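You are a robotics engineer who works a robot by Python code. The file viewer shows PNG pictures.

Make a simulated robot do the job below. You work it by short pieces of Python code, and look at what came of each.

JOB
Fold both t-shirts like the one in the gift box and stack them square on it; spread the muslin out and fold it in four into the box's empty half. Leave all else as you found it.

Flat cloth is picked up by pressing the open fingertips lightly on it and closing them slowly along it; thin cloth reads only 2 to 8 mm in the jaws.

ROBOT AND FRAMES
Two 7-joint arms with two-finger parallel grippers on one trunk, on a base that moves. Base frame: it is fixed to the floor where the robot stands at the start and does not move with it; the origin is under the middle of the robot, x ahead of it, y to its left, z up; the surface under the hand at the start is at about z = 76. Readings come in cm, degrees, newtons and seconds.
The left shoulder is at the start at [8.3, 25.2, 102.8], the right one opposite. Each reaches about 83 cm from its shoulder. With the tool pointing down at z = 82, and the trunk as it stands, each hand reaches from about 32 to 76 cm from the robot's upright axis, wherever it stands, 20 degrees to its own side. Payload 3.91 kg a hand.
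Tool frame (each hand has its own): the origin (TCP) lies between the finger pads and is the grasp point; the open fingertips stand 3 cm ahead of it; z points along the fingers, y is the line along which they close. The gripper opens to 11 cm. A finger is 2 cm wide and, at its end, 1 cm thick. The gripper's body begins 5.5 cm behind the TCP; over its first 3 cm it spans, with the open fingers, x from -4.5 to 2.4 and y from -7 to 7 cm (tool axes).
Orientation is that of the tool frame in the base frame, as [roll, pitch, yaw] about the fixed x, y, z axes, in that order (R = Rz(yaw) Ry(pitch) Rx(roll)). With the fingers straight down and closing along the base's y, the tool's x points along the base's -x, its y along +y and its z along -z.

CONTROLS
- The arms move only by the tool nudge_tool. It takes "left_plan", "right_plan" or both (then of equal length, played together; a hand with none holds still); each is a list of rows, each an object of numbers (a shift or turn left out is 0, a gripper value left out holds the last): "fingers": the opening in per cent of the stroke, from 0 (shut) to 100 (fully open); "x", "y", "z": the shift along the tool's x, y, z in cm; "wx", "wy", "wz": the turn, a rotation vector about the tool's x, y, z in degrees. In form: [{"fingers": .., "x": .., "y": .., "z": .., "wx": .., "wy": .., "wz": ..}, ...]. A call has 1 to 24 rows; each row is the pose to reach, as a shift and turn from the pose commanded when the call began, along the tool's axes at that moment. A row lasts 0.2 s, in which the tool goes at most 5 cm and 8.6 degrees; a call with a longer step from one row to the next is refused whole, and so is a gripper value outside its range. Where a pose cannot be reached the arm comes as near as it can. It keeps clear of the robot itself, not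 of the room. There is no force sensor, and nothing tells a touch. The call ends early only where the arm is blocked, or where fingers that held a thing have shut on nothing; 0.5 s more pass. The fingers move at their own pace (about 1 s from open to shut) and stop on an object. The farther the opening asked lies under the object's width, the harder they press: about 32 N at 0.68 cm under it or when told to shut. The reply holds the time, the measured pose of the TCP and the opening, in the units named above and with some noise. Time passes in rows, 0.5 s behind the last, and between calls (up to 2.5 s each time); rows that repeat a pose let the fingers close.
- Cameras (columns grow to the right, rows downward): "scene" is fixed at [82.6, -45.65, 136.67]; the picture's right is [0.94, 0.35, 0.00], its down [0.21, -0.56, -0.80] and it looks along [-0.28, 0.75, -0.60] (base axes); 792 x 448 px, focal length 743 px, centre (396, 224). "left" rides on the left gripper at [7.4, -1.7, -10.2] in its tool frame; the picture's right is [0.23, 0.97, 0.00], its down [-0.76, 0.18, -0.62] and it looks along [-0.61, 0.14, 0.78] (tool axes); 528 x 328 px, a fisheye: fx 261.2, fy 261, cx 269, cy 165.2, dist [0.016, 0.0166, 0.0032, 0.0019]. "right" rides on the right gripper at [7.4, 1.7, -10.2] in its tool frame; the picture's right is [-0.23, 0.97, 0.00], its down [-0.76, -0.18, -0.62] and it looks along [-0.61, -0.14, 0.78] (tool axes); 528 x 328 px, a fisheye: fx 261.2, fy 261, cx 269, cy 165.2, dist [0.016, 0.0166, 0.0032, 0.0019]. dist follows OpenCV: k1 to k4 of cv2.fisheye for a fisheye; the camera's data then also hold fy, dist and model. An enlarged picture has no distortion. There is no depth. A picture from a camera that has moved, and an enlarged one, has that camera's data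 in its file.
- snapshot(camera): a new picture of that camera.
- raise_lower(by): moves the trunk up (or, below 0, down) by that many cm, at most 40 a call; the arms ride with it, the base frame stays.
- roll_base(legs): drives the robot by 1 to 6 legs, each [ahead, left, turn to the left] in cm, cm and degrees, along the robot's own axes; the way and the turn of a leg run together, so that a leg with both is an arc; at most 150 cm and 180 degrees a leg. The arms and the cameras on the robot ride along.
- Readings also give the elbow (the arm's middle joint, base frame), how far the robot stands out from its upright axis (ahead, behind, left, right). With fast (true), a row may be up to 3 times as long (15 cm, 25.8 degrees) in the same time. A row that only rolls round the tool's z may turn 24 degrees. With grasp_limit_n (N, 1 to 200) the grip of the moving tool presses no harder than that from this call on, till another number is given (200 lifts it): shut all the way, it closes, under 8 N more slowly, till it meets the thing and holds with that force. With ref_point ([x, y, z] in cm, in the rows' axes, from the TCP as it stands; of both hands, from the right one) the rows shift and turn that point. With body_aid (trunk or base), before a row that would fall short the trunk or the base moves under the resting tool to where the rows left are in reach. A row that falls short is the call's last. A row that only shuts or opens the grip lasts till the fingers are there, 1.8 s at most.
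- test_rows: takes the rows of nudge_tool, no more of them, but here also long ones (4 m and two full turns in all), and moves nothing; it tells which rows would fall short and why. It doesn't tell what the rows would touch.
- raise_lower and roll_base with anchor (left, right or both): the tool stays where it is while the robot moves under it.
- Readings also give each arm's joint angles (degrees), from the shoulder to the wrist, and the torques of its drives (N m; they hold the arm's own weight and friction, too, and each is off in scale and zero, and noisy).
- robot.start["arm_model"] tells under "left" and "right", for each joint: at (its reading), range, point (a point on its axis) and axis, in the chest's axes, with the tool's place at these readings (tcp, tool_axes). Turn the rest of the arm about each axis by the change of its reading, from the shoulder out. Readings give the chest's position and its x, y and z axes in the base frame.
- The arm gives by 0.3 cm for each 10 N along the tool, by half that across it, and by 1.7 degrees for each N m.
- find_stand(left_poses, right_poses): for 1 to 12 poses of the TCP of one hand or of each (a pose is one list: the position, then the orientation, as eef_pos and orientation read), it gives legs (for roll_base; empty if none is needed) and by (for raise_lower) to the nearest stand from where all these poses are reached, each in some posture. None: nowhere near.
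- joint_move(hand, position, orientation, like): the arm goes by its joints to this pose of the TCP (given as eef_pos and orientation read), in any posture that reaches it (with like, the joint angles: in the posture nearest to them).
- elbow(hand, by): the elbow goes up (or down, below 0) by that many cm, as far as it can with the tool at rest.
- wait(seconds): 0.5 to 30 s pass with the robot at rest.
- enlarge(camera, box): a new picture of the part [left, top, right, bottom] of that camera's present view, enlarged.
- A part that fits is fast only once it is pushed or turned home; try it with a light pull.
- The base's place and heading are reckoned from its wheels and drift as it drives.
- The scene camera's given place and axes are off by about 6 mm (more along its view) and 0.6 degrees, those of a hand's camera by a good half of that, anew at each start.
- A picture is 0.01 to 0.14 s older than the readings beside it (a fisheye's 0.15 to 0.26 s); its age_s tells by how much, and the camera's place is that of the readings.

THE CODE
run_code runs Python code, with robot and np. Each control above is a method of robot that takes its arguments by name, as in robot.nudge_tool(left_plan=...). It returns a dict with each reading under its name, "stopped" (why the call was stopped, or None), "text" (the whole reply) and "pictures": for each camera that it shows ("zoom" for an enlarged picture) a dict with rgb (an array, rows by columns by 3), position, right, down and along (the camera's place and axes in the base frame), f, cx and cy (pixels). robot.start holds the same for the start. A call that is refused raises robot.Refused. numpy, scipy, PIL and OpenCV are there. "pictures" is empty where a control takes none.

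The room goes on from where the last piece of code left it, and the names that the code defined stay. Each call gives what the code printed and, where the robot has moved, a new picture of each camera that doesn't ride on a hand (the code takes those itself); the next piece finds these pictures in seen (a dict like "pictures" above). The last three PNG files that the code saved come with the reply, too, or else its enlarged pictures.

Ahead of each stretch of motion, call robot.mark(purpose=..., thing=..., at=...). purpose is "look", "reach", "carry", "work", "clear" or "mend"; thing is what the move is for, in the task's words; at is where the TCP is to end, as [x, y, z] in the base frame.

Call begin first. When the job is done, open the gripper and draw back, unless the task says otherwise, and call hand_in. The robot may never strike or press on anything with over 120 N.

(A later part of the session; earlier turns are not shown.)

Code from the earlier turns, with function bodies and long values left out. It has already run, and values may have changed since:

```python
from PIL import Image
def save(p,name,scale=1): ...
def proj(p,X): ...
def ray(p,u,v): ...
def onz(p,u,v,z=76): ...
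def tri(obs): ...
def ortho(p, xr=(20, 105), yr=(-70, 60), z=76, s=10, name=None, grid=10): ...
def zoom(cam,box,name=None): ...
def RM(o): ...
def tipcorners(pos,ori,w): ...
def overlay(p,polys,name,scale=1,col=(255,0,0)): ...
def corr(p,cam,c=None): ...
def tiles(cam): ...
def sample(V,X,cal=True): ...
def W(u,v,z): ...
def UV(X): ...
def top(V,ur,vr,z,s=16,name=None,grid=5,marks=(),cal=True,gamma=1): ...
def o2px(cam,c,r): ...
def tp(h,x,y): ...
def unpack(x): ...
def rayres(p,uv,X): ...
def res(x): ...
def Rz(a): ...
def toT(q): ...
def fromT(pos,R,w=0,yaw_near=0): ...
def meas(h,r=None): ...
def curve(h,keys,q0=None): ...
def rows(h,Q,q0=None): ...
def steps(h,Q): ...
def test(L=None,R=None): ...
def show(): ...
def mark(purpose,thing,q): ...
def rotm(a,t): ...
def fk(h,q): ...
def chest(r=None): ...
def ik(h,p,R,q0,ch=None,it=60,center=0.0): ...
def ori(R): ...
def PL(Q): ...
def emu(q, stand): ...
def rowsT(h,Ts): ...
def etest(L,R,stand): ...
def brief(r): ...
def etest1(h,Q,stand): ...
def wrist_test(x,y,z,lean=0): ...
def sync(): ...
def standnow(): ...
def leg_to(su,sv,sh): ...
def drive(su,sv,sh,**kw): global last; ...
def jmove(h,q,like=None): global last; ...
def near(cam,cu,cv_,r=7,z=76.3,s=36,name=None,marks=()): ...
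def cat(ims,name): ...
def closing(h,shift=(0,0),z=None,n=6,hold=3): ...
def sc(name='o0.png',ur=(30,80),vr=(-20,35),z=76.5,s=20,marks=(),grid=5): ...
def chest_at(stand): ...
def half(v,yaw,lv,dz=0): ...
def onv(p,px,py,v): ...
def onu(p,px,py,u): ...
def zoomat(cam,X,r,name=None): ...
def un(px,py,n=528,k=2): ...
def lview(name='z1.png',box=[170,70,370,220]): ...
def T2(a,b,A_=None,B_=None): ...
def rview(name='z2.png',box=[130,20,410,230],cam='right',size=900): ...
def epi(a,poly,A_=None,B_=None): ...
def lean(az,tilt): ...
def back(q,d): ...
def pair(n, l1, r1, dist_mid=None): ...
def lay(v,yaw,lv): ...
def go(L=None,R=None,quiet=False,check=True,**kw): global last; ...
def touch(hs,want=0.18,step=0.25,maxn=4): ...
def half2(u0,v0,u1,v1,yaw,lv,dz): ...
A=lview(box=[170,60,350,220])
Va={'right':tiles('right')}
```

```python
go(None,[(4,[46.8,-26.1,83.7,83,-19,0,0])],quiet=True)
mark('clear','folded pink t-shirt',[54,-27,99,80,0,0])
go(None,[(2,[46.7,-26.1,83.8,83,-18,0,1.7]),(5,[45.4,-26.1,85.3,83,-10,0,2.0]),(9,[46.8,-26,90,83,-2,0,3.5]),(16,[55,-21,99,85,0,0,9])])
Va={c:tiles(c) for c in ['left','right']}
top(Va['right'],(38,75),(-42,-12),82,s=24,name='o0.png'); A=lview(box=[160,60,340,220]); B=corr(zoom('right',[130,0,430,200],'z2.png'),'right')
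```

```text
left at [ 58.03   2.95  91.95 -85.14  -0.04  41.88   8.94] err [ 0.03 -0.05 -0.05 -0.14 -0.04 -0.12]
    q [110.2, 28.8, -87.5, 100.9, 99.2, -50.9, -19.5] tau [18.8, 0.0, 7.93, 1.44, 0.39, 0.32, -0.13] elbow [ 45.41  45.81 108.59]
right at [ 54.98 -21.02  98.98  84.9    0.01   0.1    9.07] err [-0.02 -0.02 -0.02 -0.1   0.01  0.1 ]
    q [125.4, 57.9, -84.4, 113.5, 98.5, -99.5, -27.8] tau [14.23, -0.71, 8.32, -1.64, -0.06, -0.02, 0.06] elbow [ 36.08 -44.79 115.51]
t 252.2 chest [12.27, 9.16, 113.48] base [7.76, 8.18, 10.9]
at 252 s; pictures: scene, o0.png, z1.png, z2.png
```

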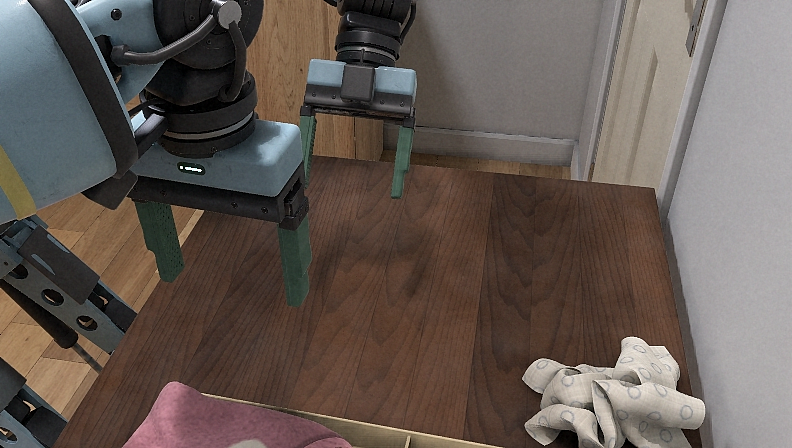

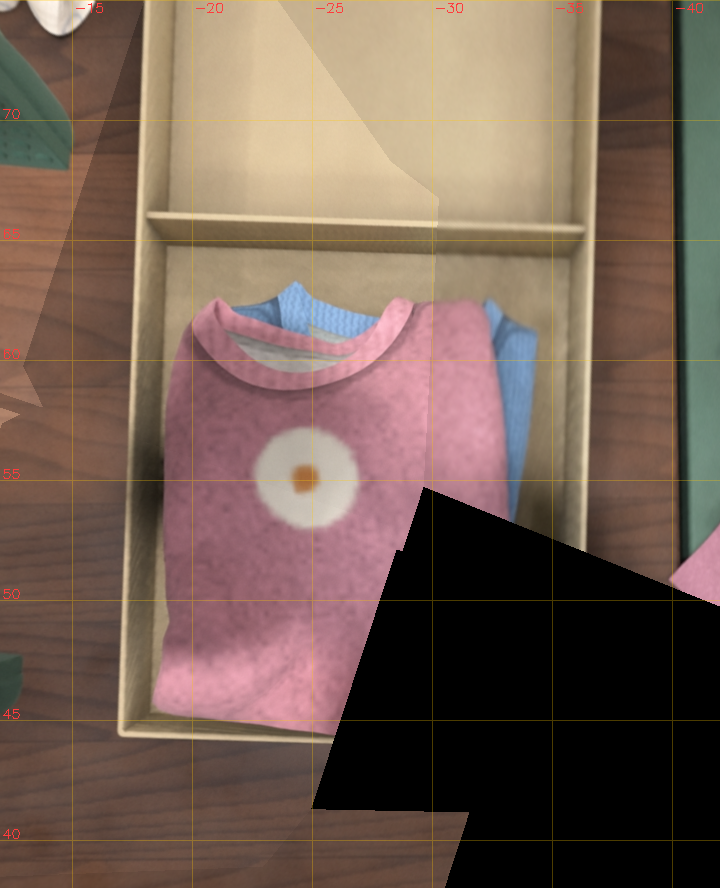

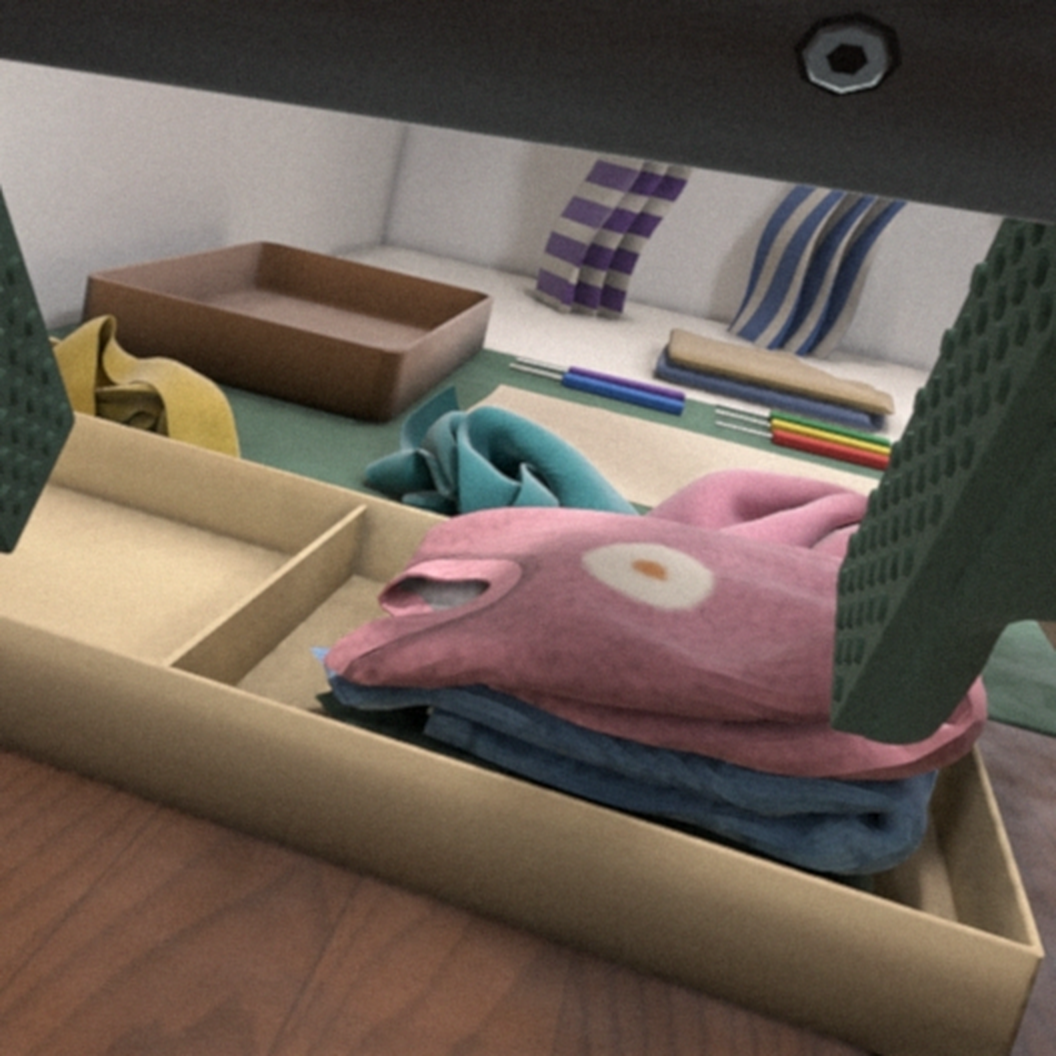

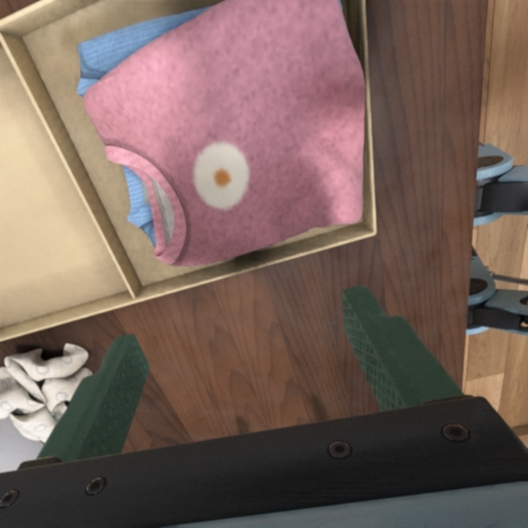

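```python
Vm={c:tiles(c) for c in ['scene','left','right']}
cat([top(Vm['right'],(72,98),(-20,6),78,s=26,grid=2),top(Vm['scene'],(72,98),(-20,6),78,s=26,grid=2)],'o0.png')
z=zoomat('left',(84,-6,79),13); Image.fromarray(z['rgb'][::-1,::-1]).resize((900,900),Image.LANCZOS).save('z1.png')
zoom('right',[200,0,420,60],'z2.png');
```

```text
at 252 s; pictures: o0.png, z1.png, z2.png
```

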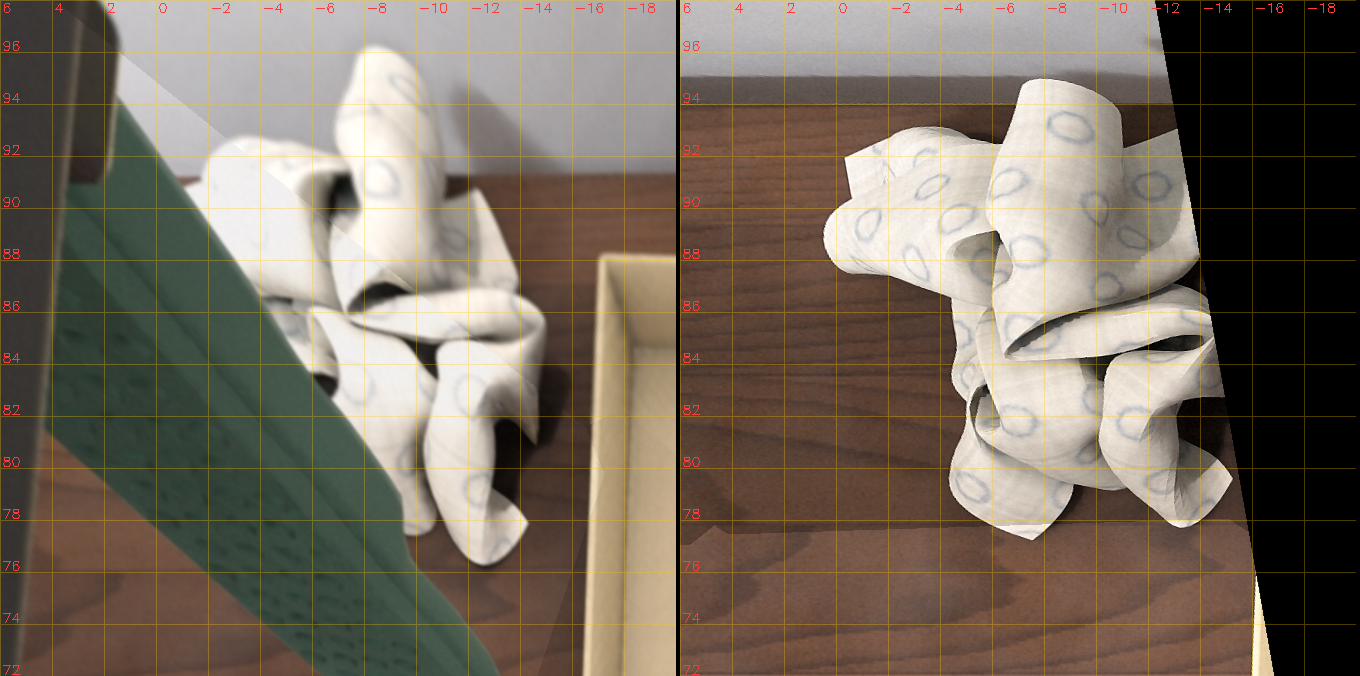

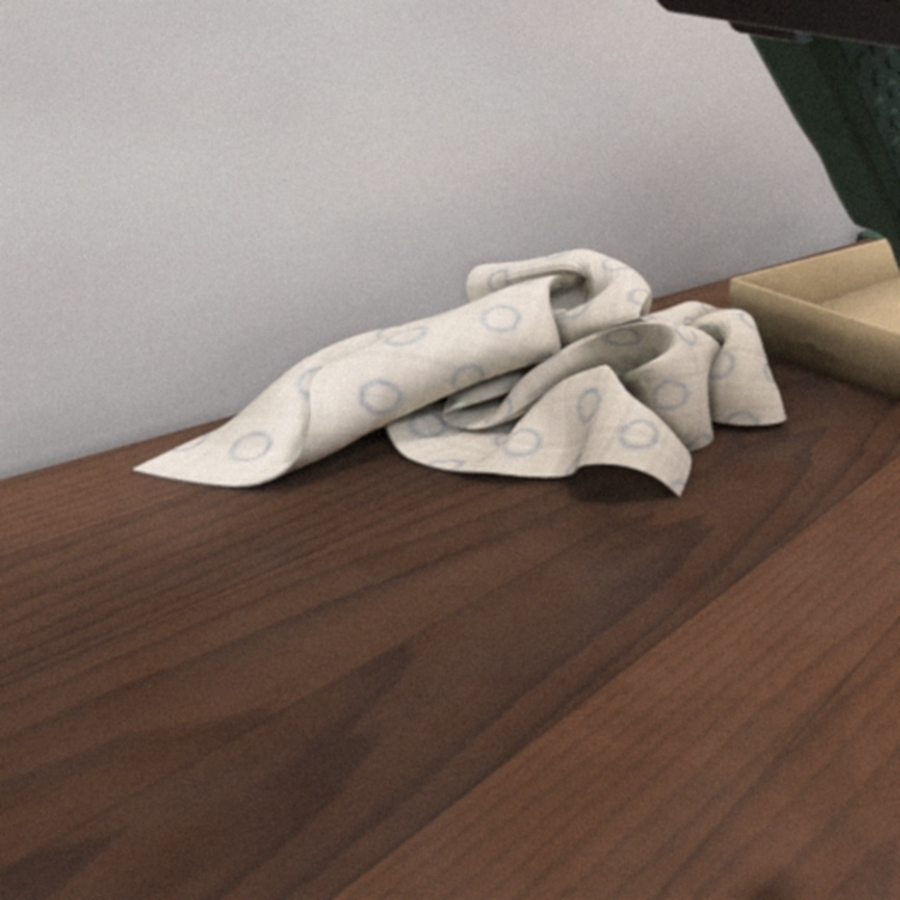

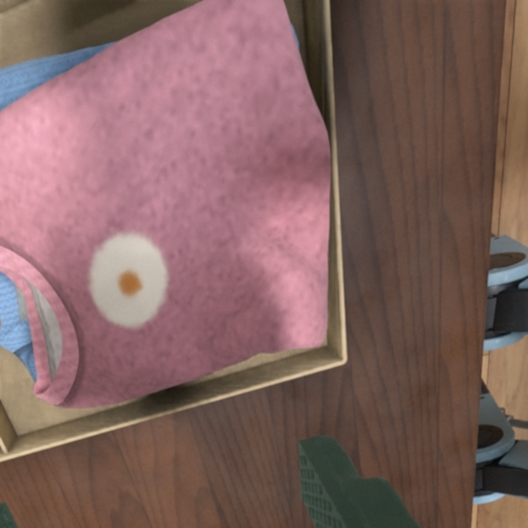

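```python
mark('reach','muslin, near corners',[77,-6,80,-30,-15,8])
drive(10.5,-1,0)
Lk=curve('left',[(16,[72.5,-3,85,-30,-14,8,4.5])]); Rk=curve('right',[(16,[72,-22,92,70,-8,-10,4.5])])
go(Lk,Rk)
Vm={c:tiles(c) for c in ['scene','left','right']}
cat([top(Vm[c],(72,90),(-18,0),76.5,s=28,grid=2) for c in Vm],'o0.png')
z=zoomat('left',(80,-8,77),9); Image.fromarray(z['rgb'][::-1,::-1]).resize((900,900),Image.LANCZOS).save('z1.png'); ZL=z
z=zoomat('right',(80,-9,77),9); Image.fromarray(z['rgb'][::-1,::-1]).resize((900,900),Image.LANCZOS).save('z2.png'); ZR=z
```

```text
leg [ 1.4 -7.7 -0.6]
None
stand [10.49 -0.86  0.1 ]
left at [ 59.43  -5.17  91.93 -85.73   0.41  41.78   8.94] err [0. 0. 0. 0. 0. 0.]
    q [110.2, 28.8, -87.5, 100.9, 99.2, -50.9, -19.5] tau [17.86, -0.83, 7.68, 1.29, 0.44, 0.32, -0.13] elbow [ 47.21  37.77 108.6 ]
right at [ 56.11 -29.16  98.93  84.3    0.01   0.1    9.07] err [0. 0. 0. 0. 0. 0.]
    q [125.4, 58.0, -84.4, 113.5, 98.5, -99.5, -27.7] tau [15.69, -0.84, 7.67, -1.68, 0.05, -0.04, 0.01] elbow [ 36.97 -52.66 115.5 ]
t 253.9 chest [15.07, 1.81, 113.46] base [10.47, 1.03, 10.4]
left at [ 72.5   -3.03  84.97 -30.21 -13.86   8.19   4.54] err [-0.   -0.03 -0.03 -0.21  0.14  0.19]
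    q [118.2, 6.5, -102.5, 68.8, 85.7, -64.9, 34.4] tau [21.58, -0.02, 6.45, 0.21, 0.04, 0.0, -0.15] elbow [ 50.33  25.2  112.  ]
right at [ 71.98 -21.99  92.03  69.87  -7.96  -9.98   4.67] err [-0.02  0.01  0.03 -0.13  0.04  0.02]
    q [115.6, 39.2, -84.6, 82.9, 89.5, -81.0, -26.3] tau [20.57, 0.08, 8.41, -0.2, -0.13, 0.05, 0.06] elbow [ 44.73 -44.72 111.61]
t 257.6 chest [15.06, 1.84, 113.4] base [10.48, 1.01, 10.4]
at 258 s; pictures: scene, o0.png, z1.png, z2.png
```

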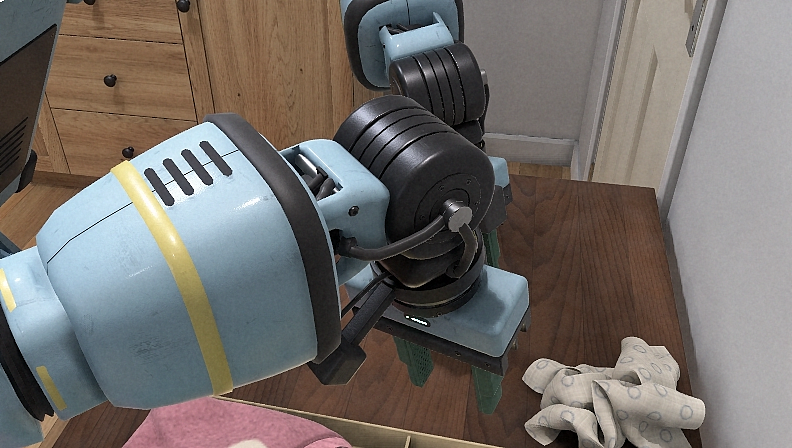

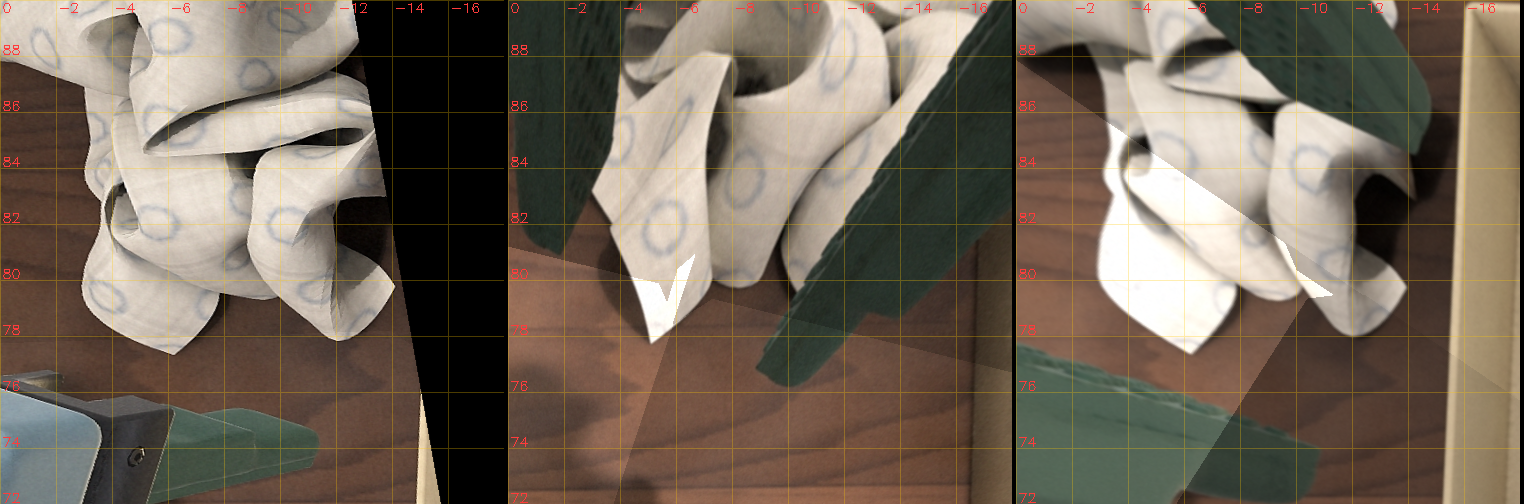

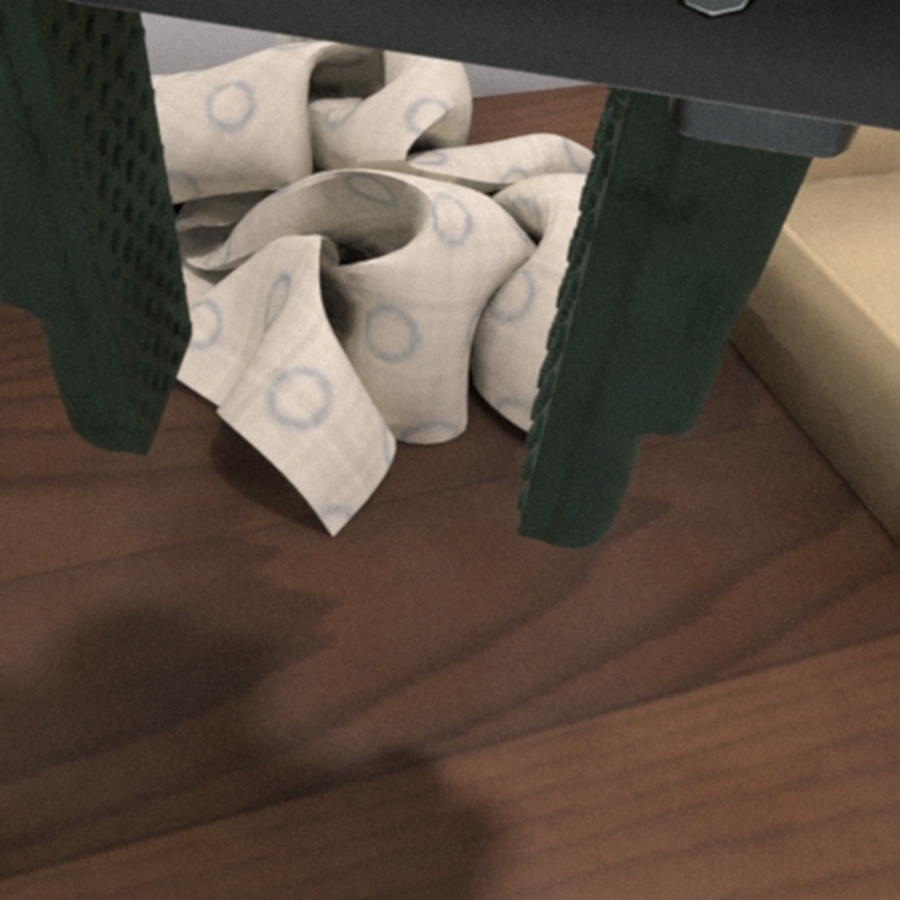

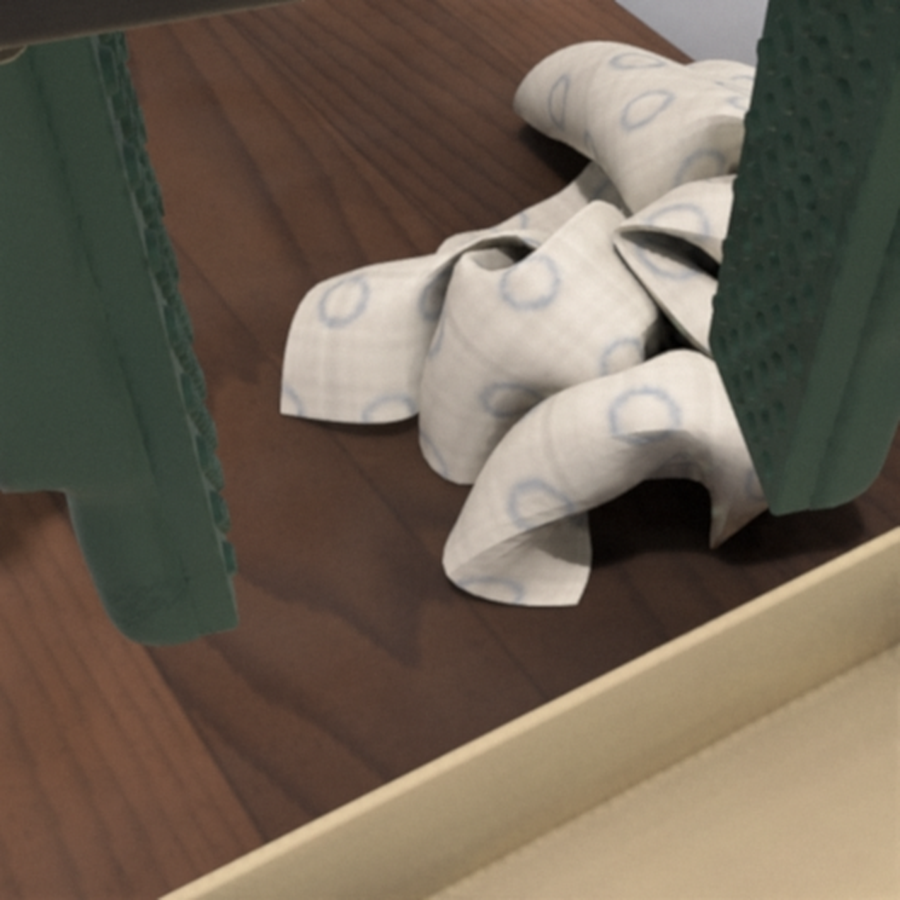

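```python
go([(6,[78.3,-4.8,79.5,-30,-15,8,4.0]),(10,[79.3,-5.2,76.2,-30,-15,8,4.0])],None,quiet=True)
touch(['left'])
go(closing('left',(0,0)),None)
z=zoomat('left',(80,-6,77),8); Image.fromarray(z['rgb'][::-1,::-1]).resize((800,800),Image.LANCZOS).save('z1.png')
z=zoomat('right',(80,-8,77),9); Image.fromarray(z['rgb'][::-1,::-1]).resize((800,800),Image.LANCZOS).save('z2.png')
```

```text
left hand would fall short: row 1 (row 1: the arm is stretched; short by 0.3 cm and 0.0 degrees; the last pose is in reach with the trunk moved by -5.0 cm; with body_aid the robot looks for a place from which the rows are in reach)
Traceback (most recent call last):
  File "code96", line 3, in <module>
    touch(['left'])
    ~~~~~^^^^^^^^^^
  File "code66", line 9, in touch
    go(P.get('left'),P.get('right'),quiet=True)
    ~~^^^^^^^^^^^^^^^^^^^^^^^^^^^^^^^^^^^^^^^^^
  File "code65", line 16, in go
    if 'every row' not in t['text']: print(t['text']); raise RuntimeError('not in reach; nothing moved in this call')
                                                       ^^^^^^^^^^^^^^^^^^^^^^^^^^^^^^^^^^^^^^^^^^^^^^^^^^^^^^^^^^^^^^
RuntimeError: not in reach; nothing moved in this call
at 260 s; pictures: scene
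```

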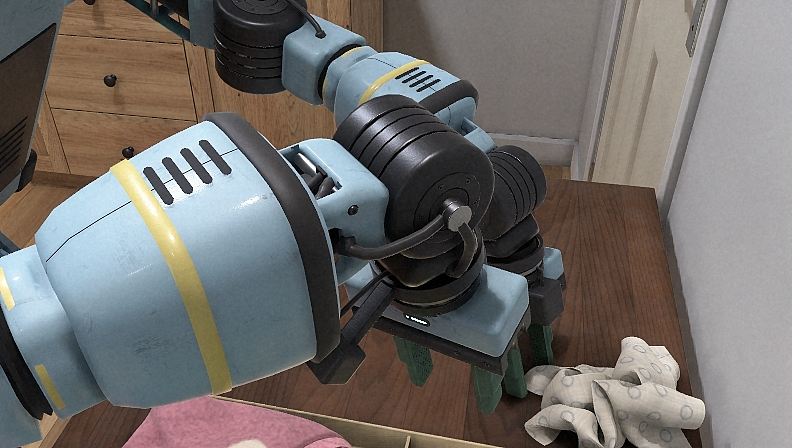

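```python
show()
go([(3,[79.3,-5.2,76.12,-30,-19,10.5,4.0])],None)
touch(['left'])
go(closing('left',(0,0)),None)
z=zoomat('left',(80,-6,77),8); Image.fromarray(z['rgb'][::-1,::-1]).resize((800,800),Image.LANCZOS).save('z1.png')
z=zoomat('right',(80,-8,77),9); Image.fromarray(z['rgb'][::-1,::-1]).resize((800,800),Image.LANCZOS).save('z2.png')
```

```text
left at [ 79.13  -5.06  76.2  -29.92 -15.06   8.11   4.13] err [-0.17  0.14  0.    0.08 -0.06  0.11]
    q [104.0, -17.2, -100.2, 15.0, 90.8, -58.7, 3.6] tau [21.42, -1.82, 1.64, 0.26, 0.17, -0.05, -0.02] elbow [ 46.75  11.73 104.69]
right at [ 71.97 -22.01  92.06  69.77  -7.98  -9.97   4.67] err [-0.03 -0.01  0.06 -0.23  0.02  0.03]
    q [115.4, 39.2, -84.7, 82.8, 89.4, -80.9, -26.3] tau [20.22, 0.66, 8.17, -0.39, -0.04, 0.15, 0.05] elbow [ 44.62 -44.71 111.69]
t 260.1 chest [15.05, 1.85, 113.48] base [10.48, 1.01, 10.4]
left at [ 79.3   -5.24  76.3  -29.86 -19.    10.69   4.13] err [ 0.   -0.04  0.18  0.14 -0.    0.19]
    q [105.7, -8.3, -102.9, 33.6, 86.3, -52.9, 15.8] tau [19.77, -1.86, 2.49, -0.35, 0.06, -0.01, -0.06] elbow [ 48.46  16.7  105.1 ]
right at [ 71.93 -22.02  92.06  69.77  -7.98  -9.97   4.67] err [-0.07 -0.02  0.06 -0.23  0.02  0.03]
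    q [115.4, 39.2, -84.7, 82.8, 89.4, -80.9, -26.3] tau [19.69, 0.48, 8.69, 0.09, -0.01, 0.17, 0.03] elbow [ 44.63 -44.79 111.69]
t 261.0 chest [15.01, 1.85, 113.49] base [10.48, 1.01, 10.4]
{'left': (np.float64(76.3), np.float64(0.18))}
left at [ 79.21  -5.36  76.29 -30.04 -18.78  11.08   0.19] err [-0.09 -0.16  0.17 -0.04  0.22  0.58]
    q [105.5, -8.3, -102.4, 33.6, 86.4, -52.9, 15.2] tau [20.23, 1.28, 2.17, -1.9, -0.41, -0.14, -0.15] elbow [ 48.47  16.69 105.01]
right at [ 71.99 -22.01  92.08  69.77  -7.98  -9.97   4.67] err [-0.01 -0.01  0.08 -0.23  0.02  0.03]
    q [115.4, 39.1, -84.7, 82.6, 89.4, -80.9, -26.4] tau [19.7, 1.12, 8.67, -0.18, -0.05, 0.06, 0.04] elbow [ 44.73 -44.72 111.7 ]
t 264.8 chest [15.0, 1.83, 113.49] base [10.48, 1.01, 10.4]
at 265 s; pictures: scene, z1.png, z2.png
```

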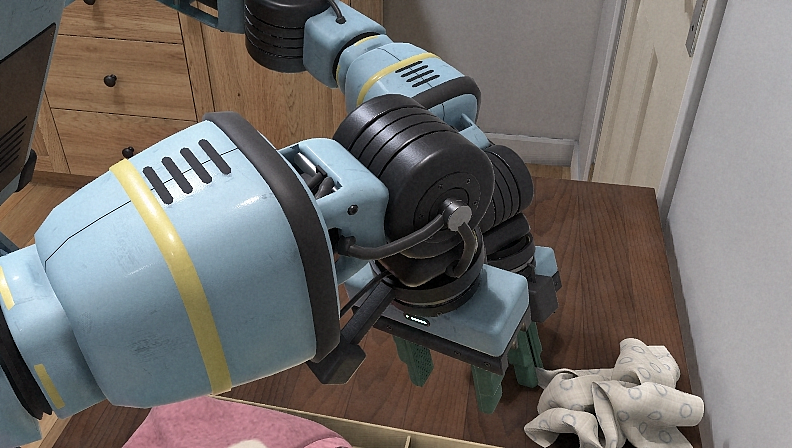

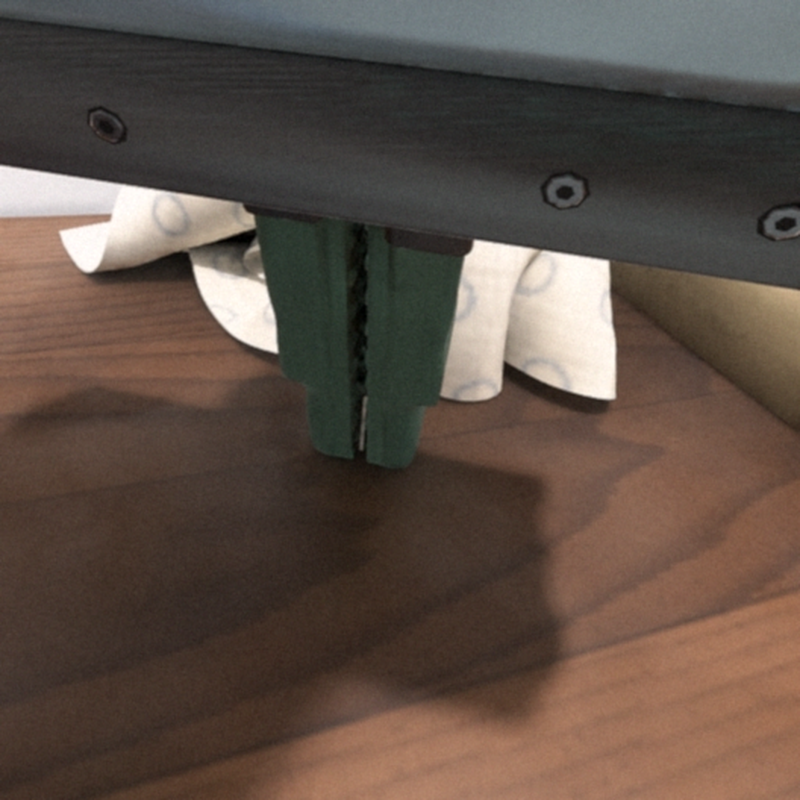

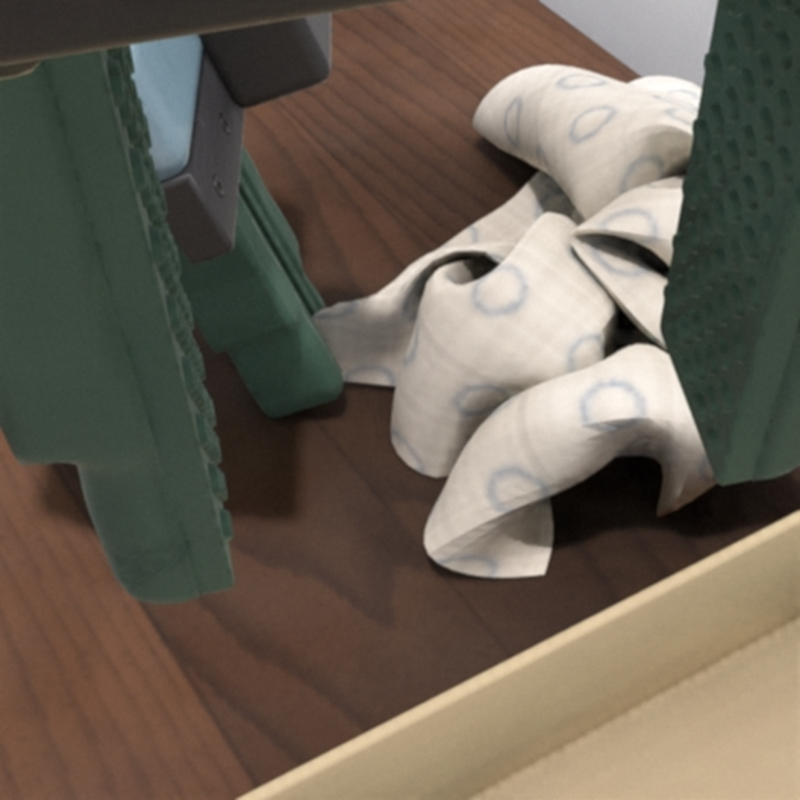

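```python
mark('work','muslin, spread',[69,9,85,-60,-15,15])
go([(4,[78.3,-3.5,79.5,-33,-19,11,0]),(14,[69,9,85,-55,-15,15,0])],None)
Vm={c:tiles(c) for c in ['scene','left','right']}
cat([top(Vm[c],(62,96),(-18,16),77,s=19,grid=2) for c in ('scene','right')],'o0.png')
z=zoomat('left',(78,-2,78),15); Image.fromarray(z['rgb'][::-1,::-1]).resize((800,800),Image.LANCZOS).save('z1.png')
z=zoomat('right',(79,-6,78),12); Image.fromarray(z['rgb'][::-1,::-1]).resize((800,800),Image.LANCZOS).save('z2.png')
```

```text
left at [ 69.     8.98  85.01 -55.02 -14.89  15.11   0.19] err [-0.   -0.02  0.01 -0.02  0.11  0.11]
    q [120.3, 31.8, -105.5, 94.0, 84.1, -55.5, 9.6] tau [19.06, -0.14, 7.62, 0.13, 0.18, 0.02, -0.19] elbow [ 46.61  39.49 113.11]
right at [ 72.05 -21.98  92.03  69.77  -7.98  -9.97   4.67] err [ 0.05  0.02  0.03 -0.23  0.02  0.03]
    q [115.4, 39.1, -84.7, 82.6, 89.4, -80.9, -26.4] tau [20.25, -0.14, 8.12, -0.18, -0.01, 0.14, 0.01] elbow [ 44.73 -44.72 111.7 ]
t 268.1 chest [15.06, 1.85, 113.48] base [10.48, 1.01, 10.4]
at 268 s; pictures: scene, o0.png, z1.png, z2.png
```

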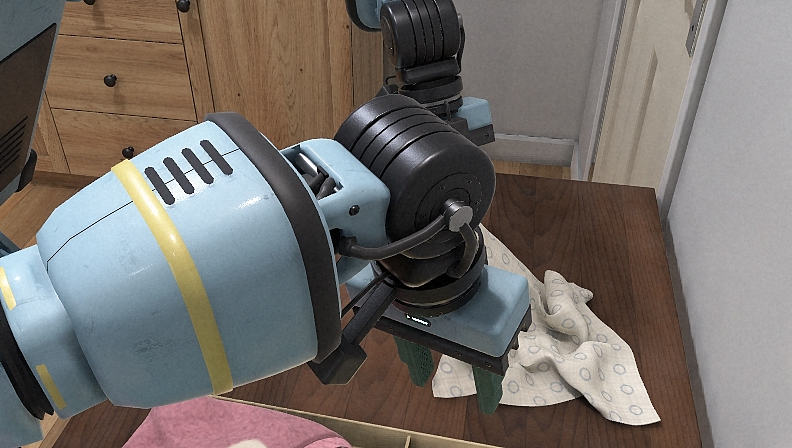

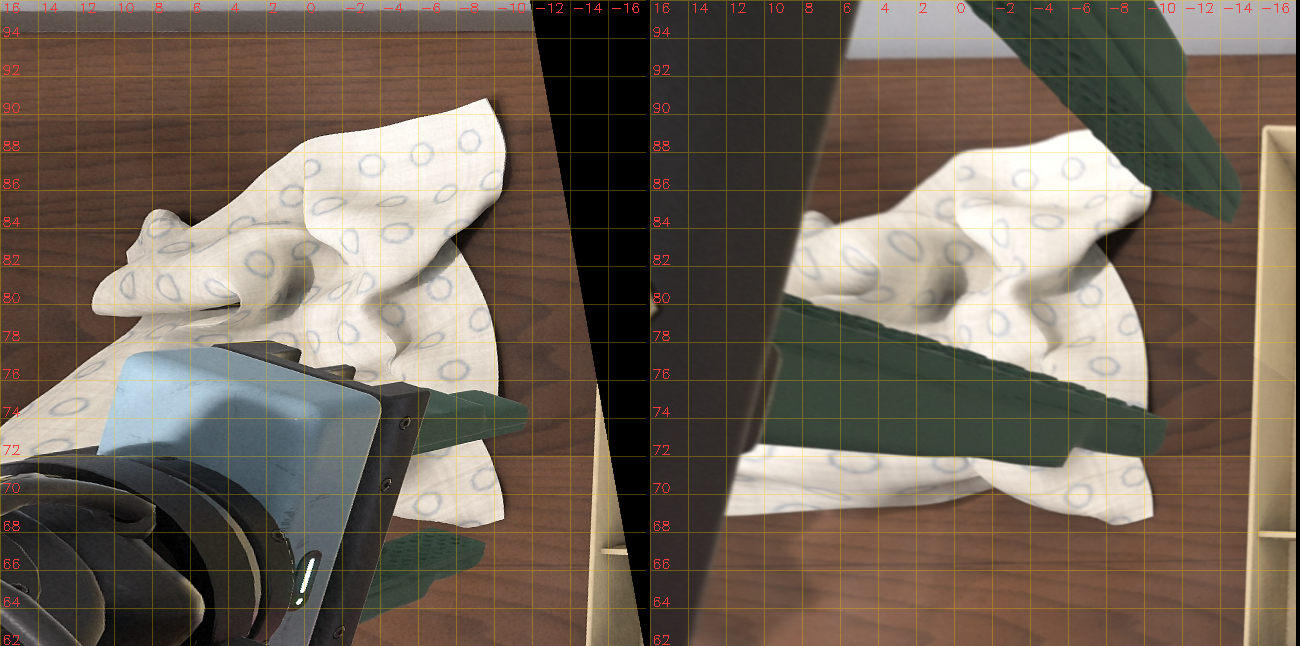

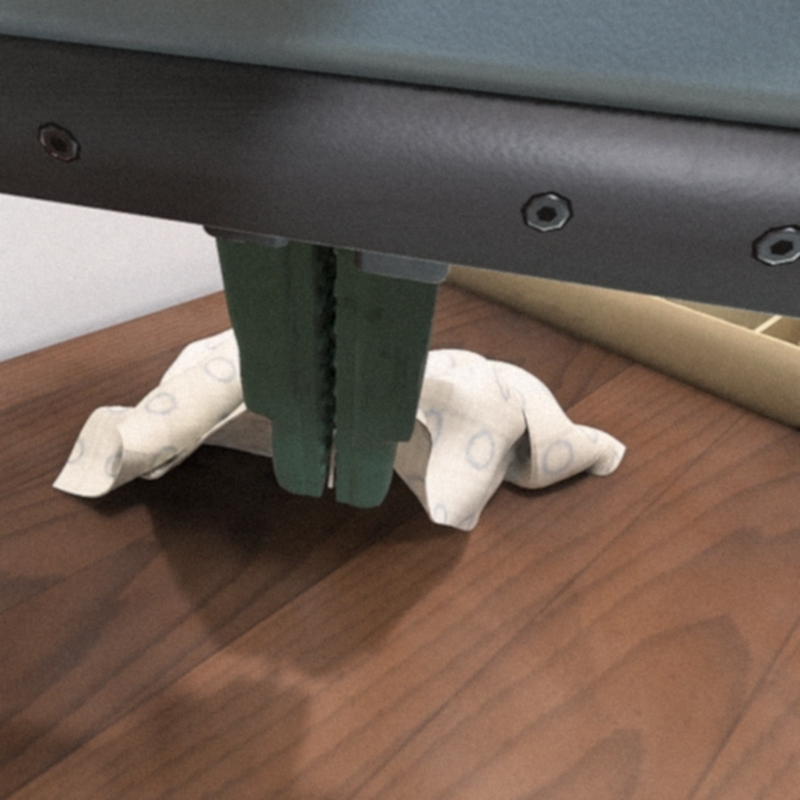

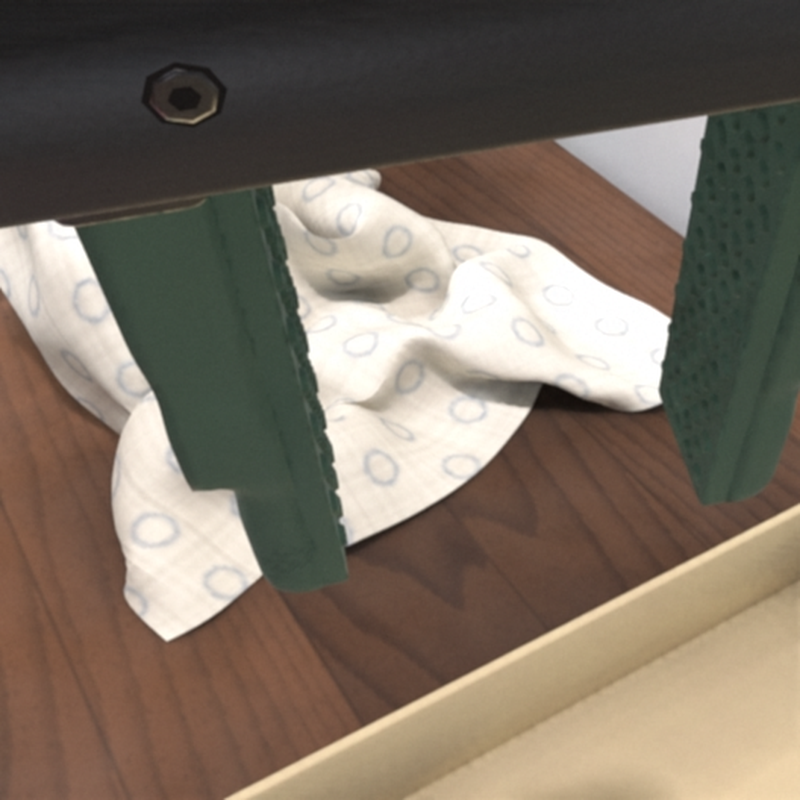

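```python
show()
```

```text
left at [ 69.     8.98  85.01 -55.02 -14.89  15.11   0.19] err [-0.   -0.02  0.01 -0.02  0.11  0.11]
    q [120.3, 31.8, -105.5, 94.0, 84.1, -55.5, 9.6] tau [19.06, -0.14, 7.62, 0.13, 0.18, 0.02, -0.19] elbow [ 46.61  39.49 113.11]
right at [ 72.05 -21.98  92.03  69.77  -7.98  -9.97   4.67] err [ 0.05  0.02  0.03 -0.23  0.02  0.03]
    q [115.4, 39.1, -84.7, 82.6, 89.4, -80.9, -26.4] tau [20.25, -0.14, 8.12, -0.18, -0.01, 0.14, 0.01] elbow [ 44.73 -44.72 111.7 ]
t 268.1 chest [15.06, 1.85, 113.48] base [10.48, 1.01, 10.4]
at 268 s; pictures: none, as the robot has not moved
```

```python
sc('o0.png',ur=(55,96),vr=(-22,25),s=20)
V=tiles('right'); top(V,(58,95),(-22,15),76.3,s=24,name='o1.png')
rview() if False else None
p=robot.snapshot(camera='scene')['pictures']['scene']; Image.fromarray(p['rgb']).resize((1584,896),Image.LANCZOS).save('o2.png')
```

```text
at 268 s; pictures: o0.png, o1.png, o2.png
```

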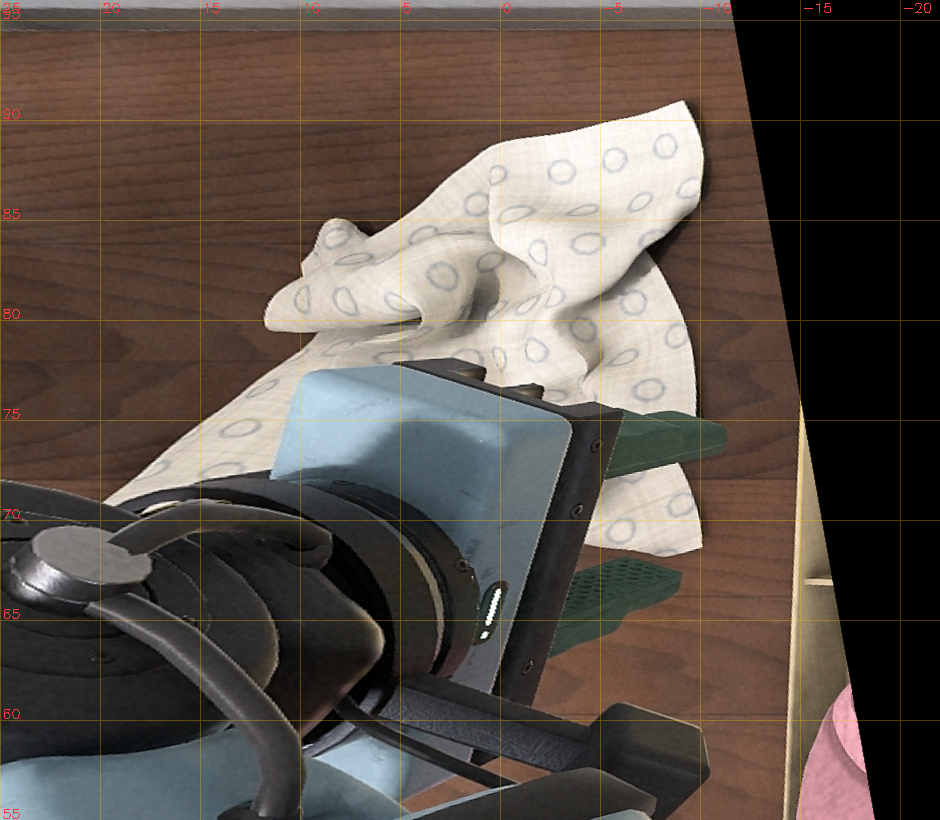

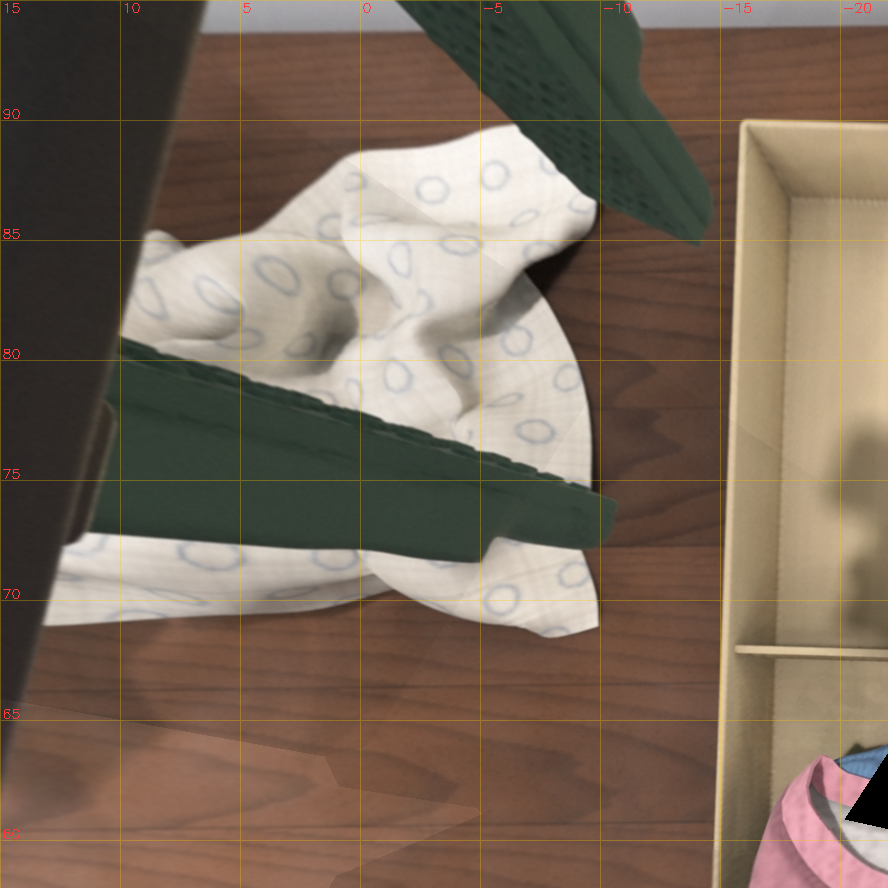

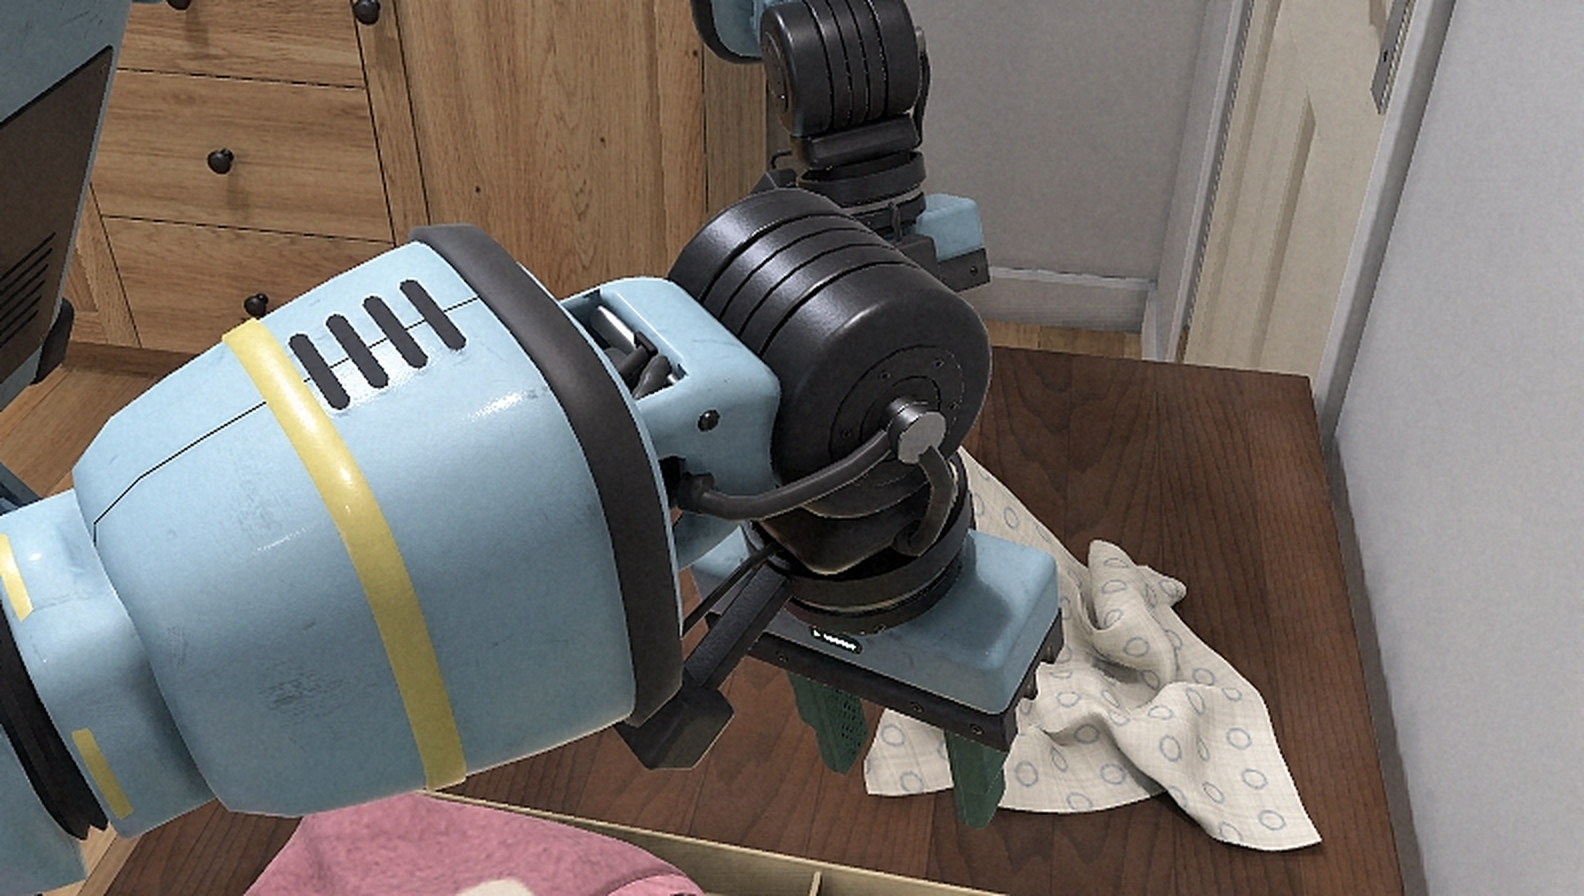

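```python
qB=[69.8,-8.7,75.9,88,0,-6,3.6]
mark('reach','muslin, second corner',qB)
go(R=[(5,[70.2,-12.5,86,82,-2,-8,3.8]),(9,[69.8,-8.9,78.6,88,0,-6,3.6])])
a=near('right',70,-8,r=5,z=76.2,s=44); 
z=zoomat('right',(70,-8.5,76.5),7,'o1.png')
Image.fromarray(a).save('o0.png')
lview('o2.png') if 'lview' in globals() else None
```

```text
left at [ 69.01   9.01  84.98 -55.02 -14.89  15.11   0.19] err [ 0.01  0.01 -0.02 -0.02  0.11  0.11]
    q [120.1, 31.8, -105.6, 93.9, 84.1, -55.4, 9.5] tau [19.56, -0.08, 7.86, 0.05, 0.17, 0.13, -0.13] elbow [ 46.59  39.42 113.08]
right at [69.81 -8.87 78.61 88.02  0.09 -6.01  3.75] err [ 0.01  0.03  0.01  0.02  0.09 -0.01]
    q [105.2, 17.6, -90.9, 68.5, 84.5, -76.7, -36.9] tau [20.84, 0.05, 7.73, 0.2, -0.07, 0.07, 0.08] elbow [ 48.86 -33.17 105.6 ]
t 270.4 chest [15.04, 1.83, 113.57] base [10.48, 1.01, 10.4]
at 270 s; pictures: scene, o1.png, o0.png, o2.png
```

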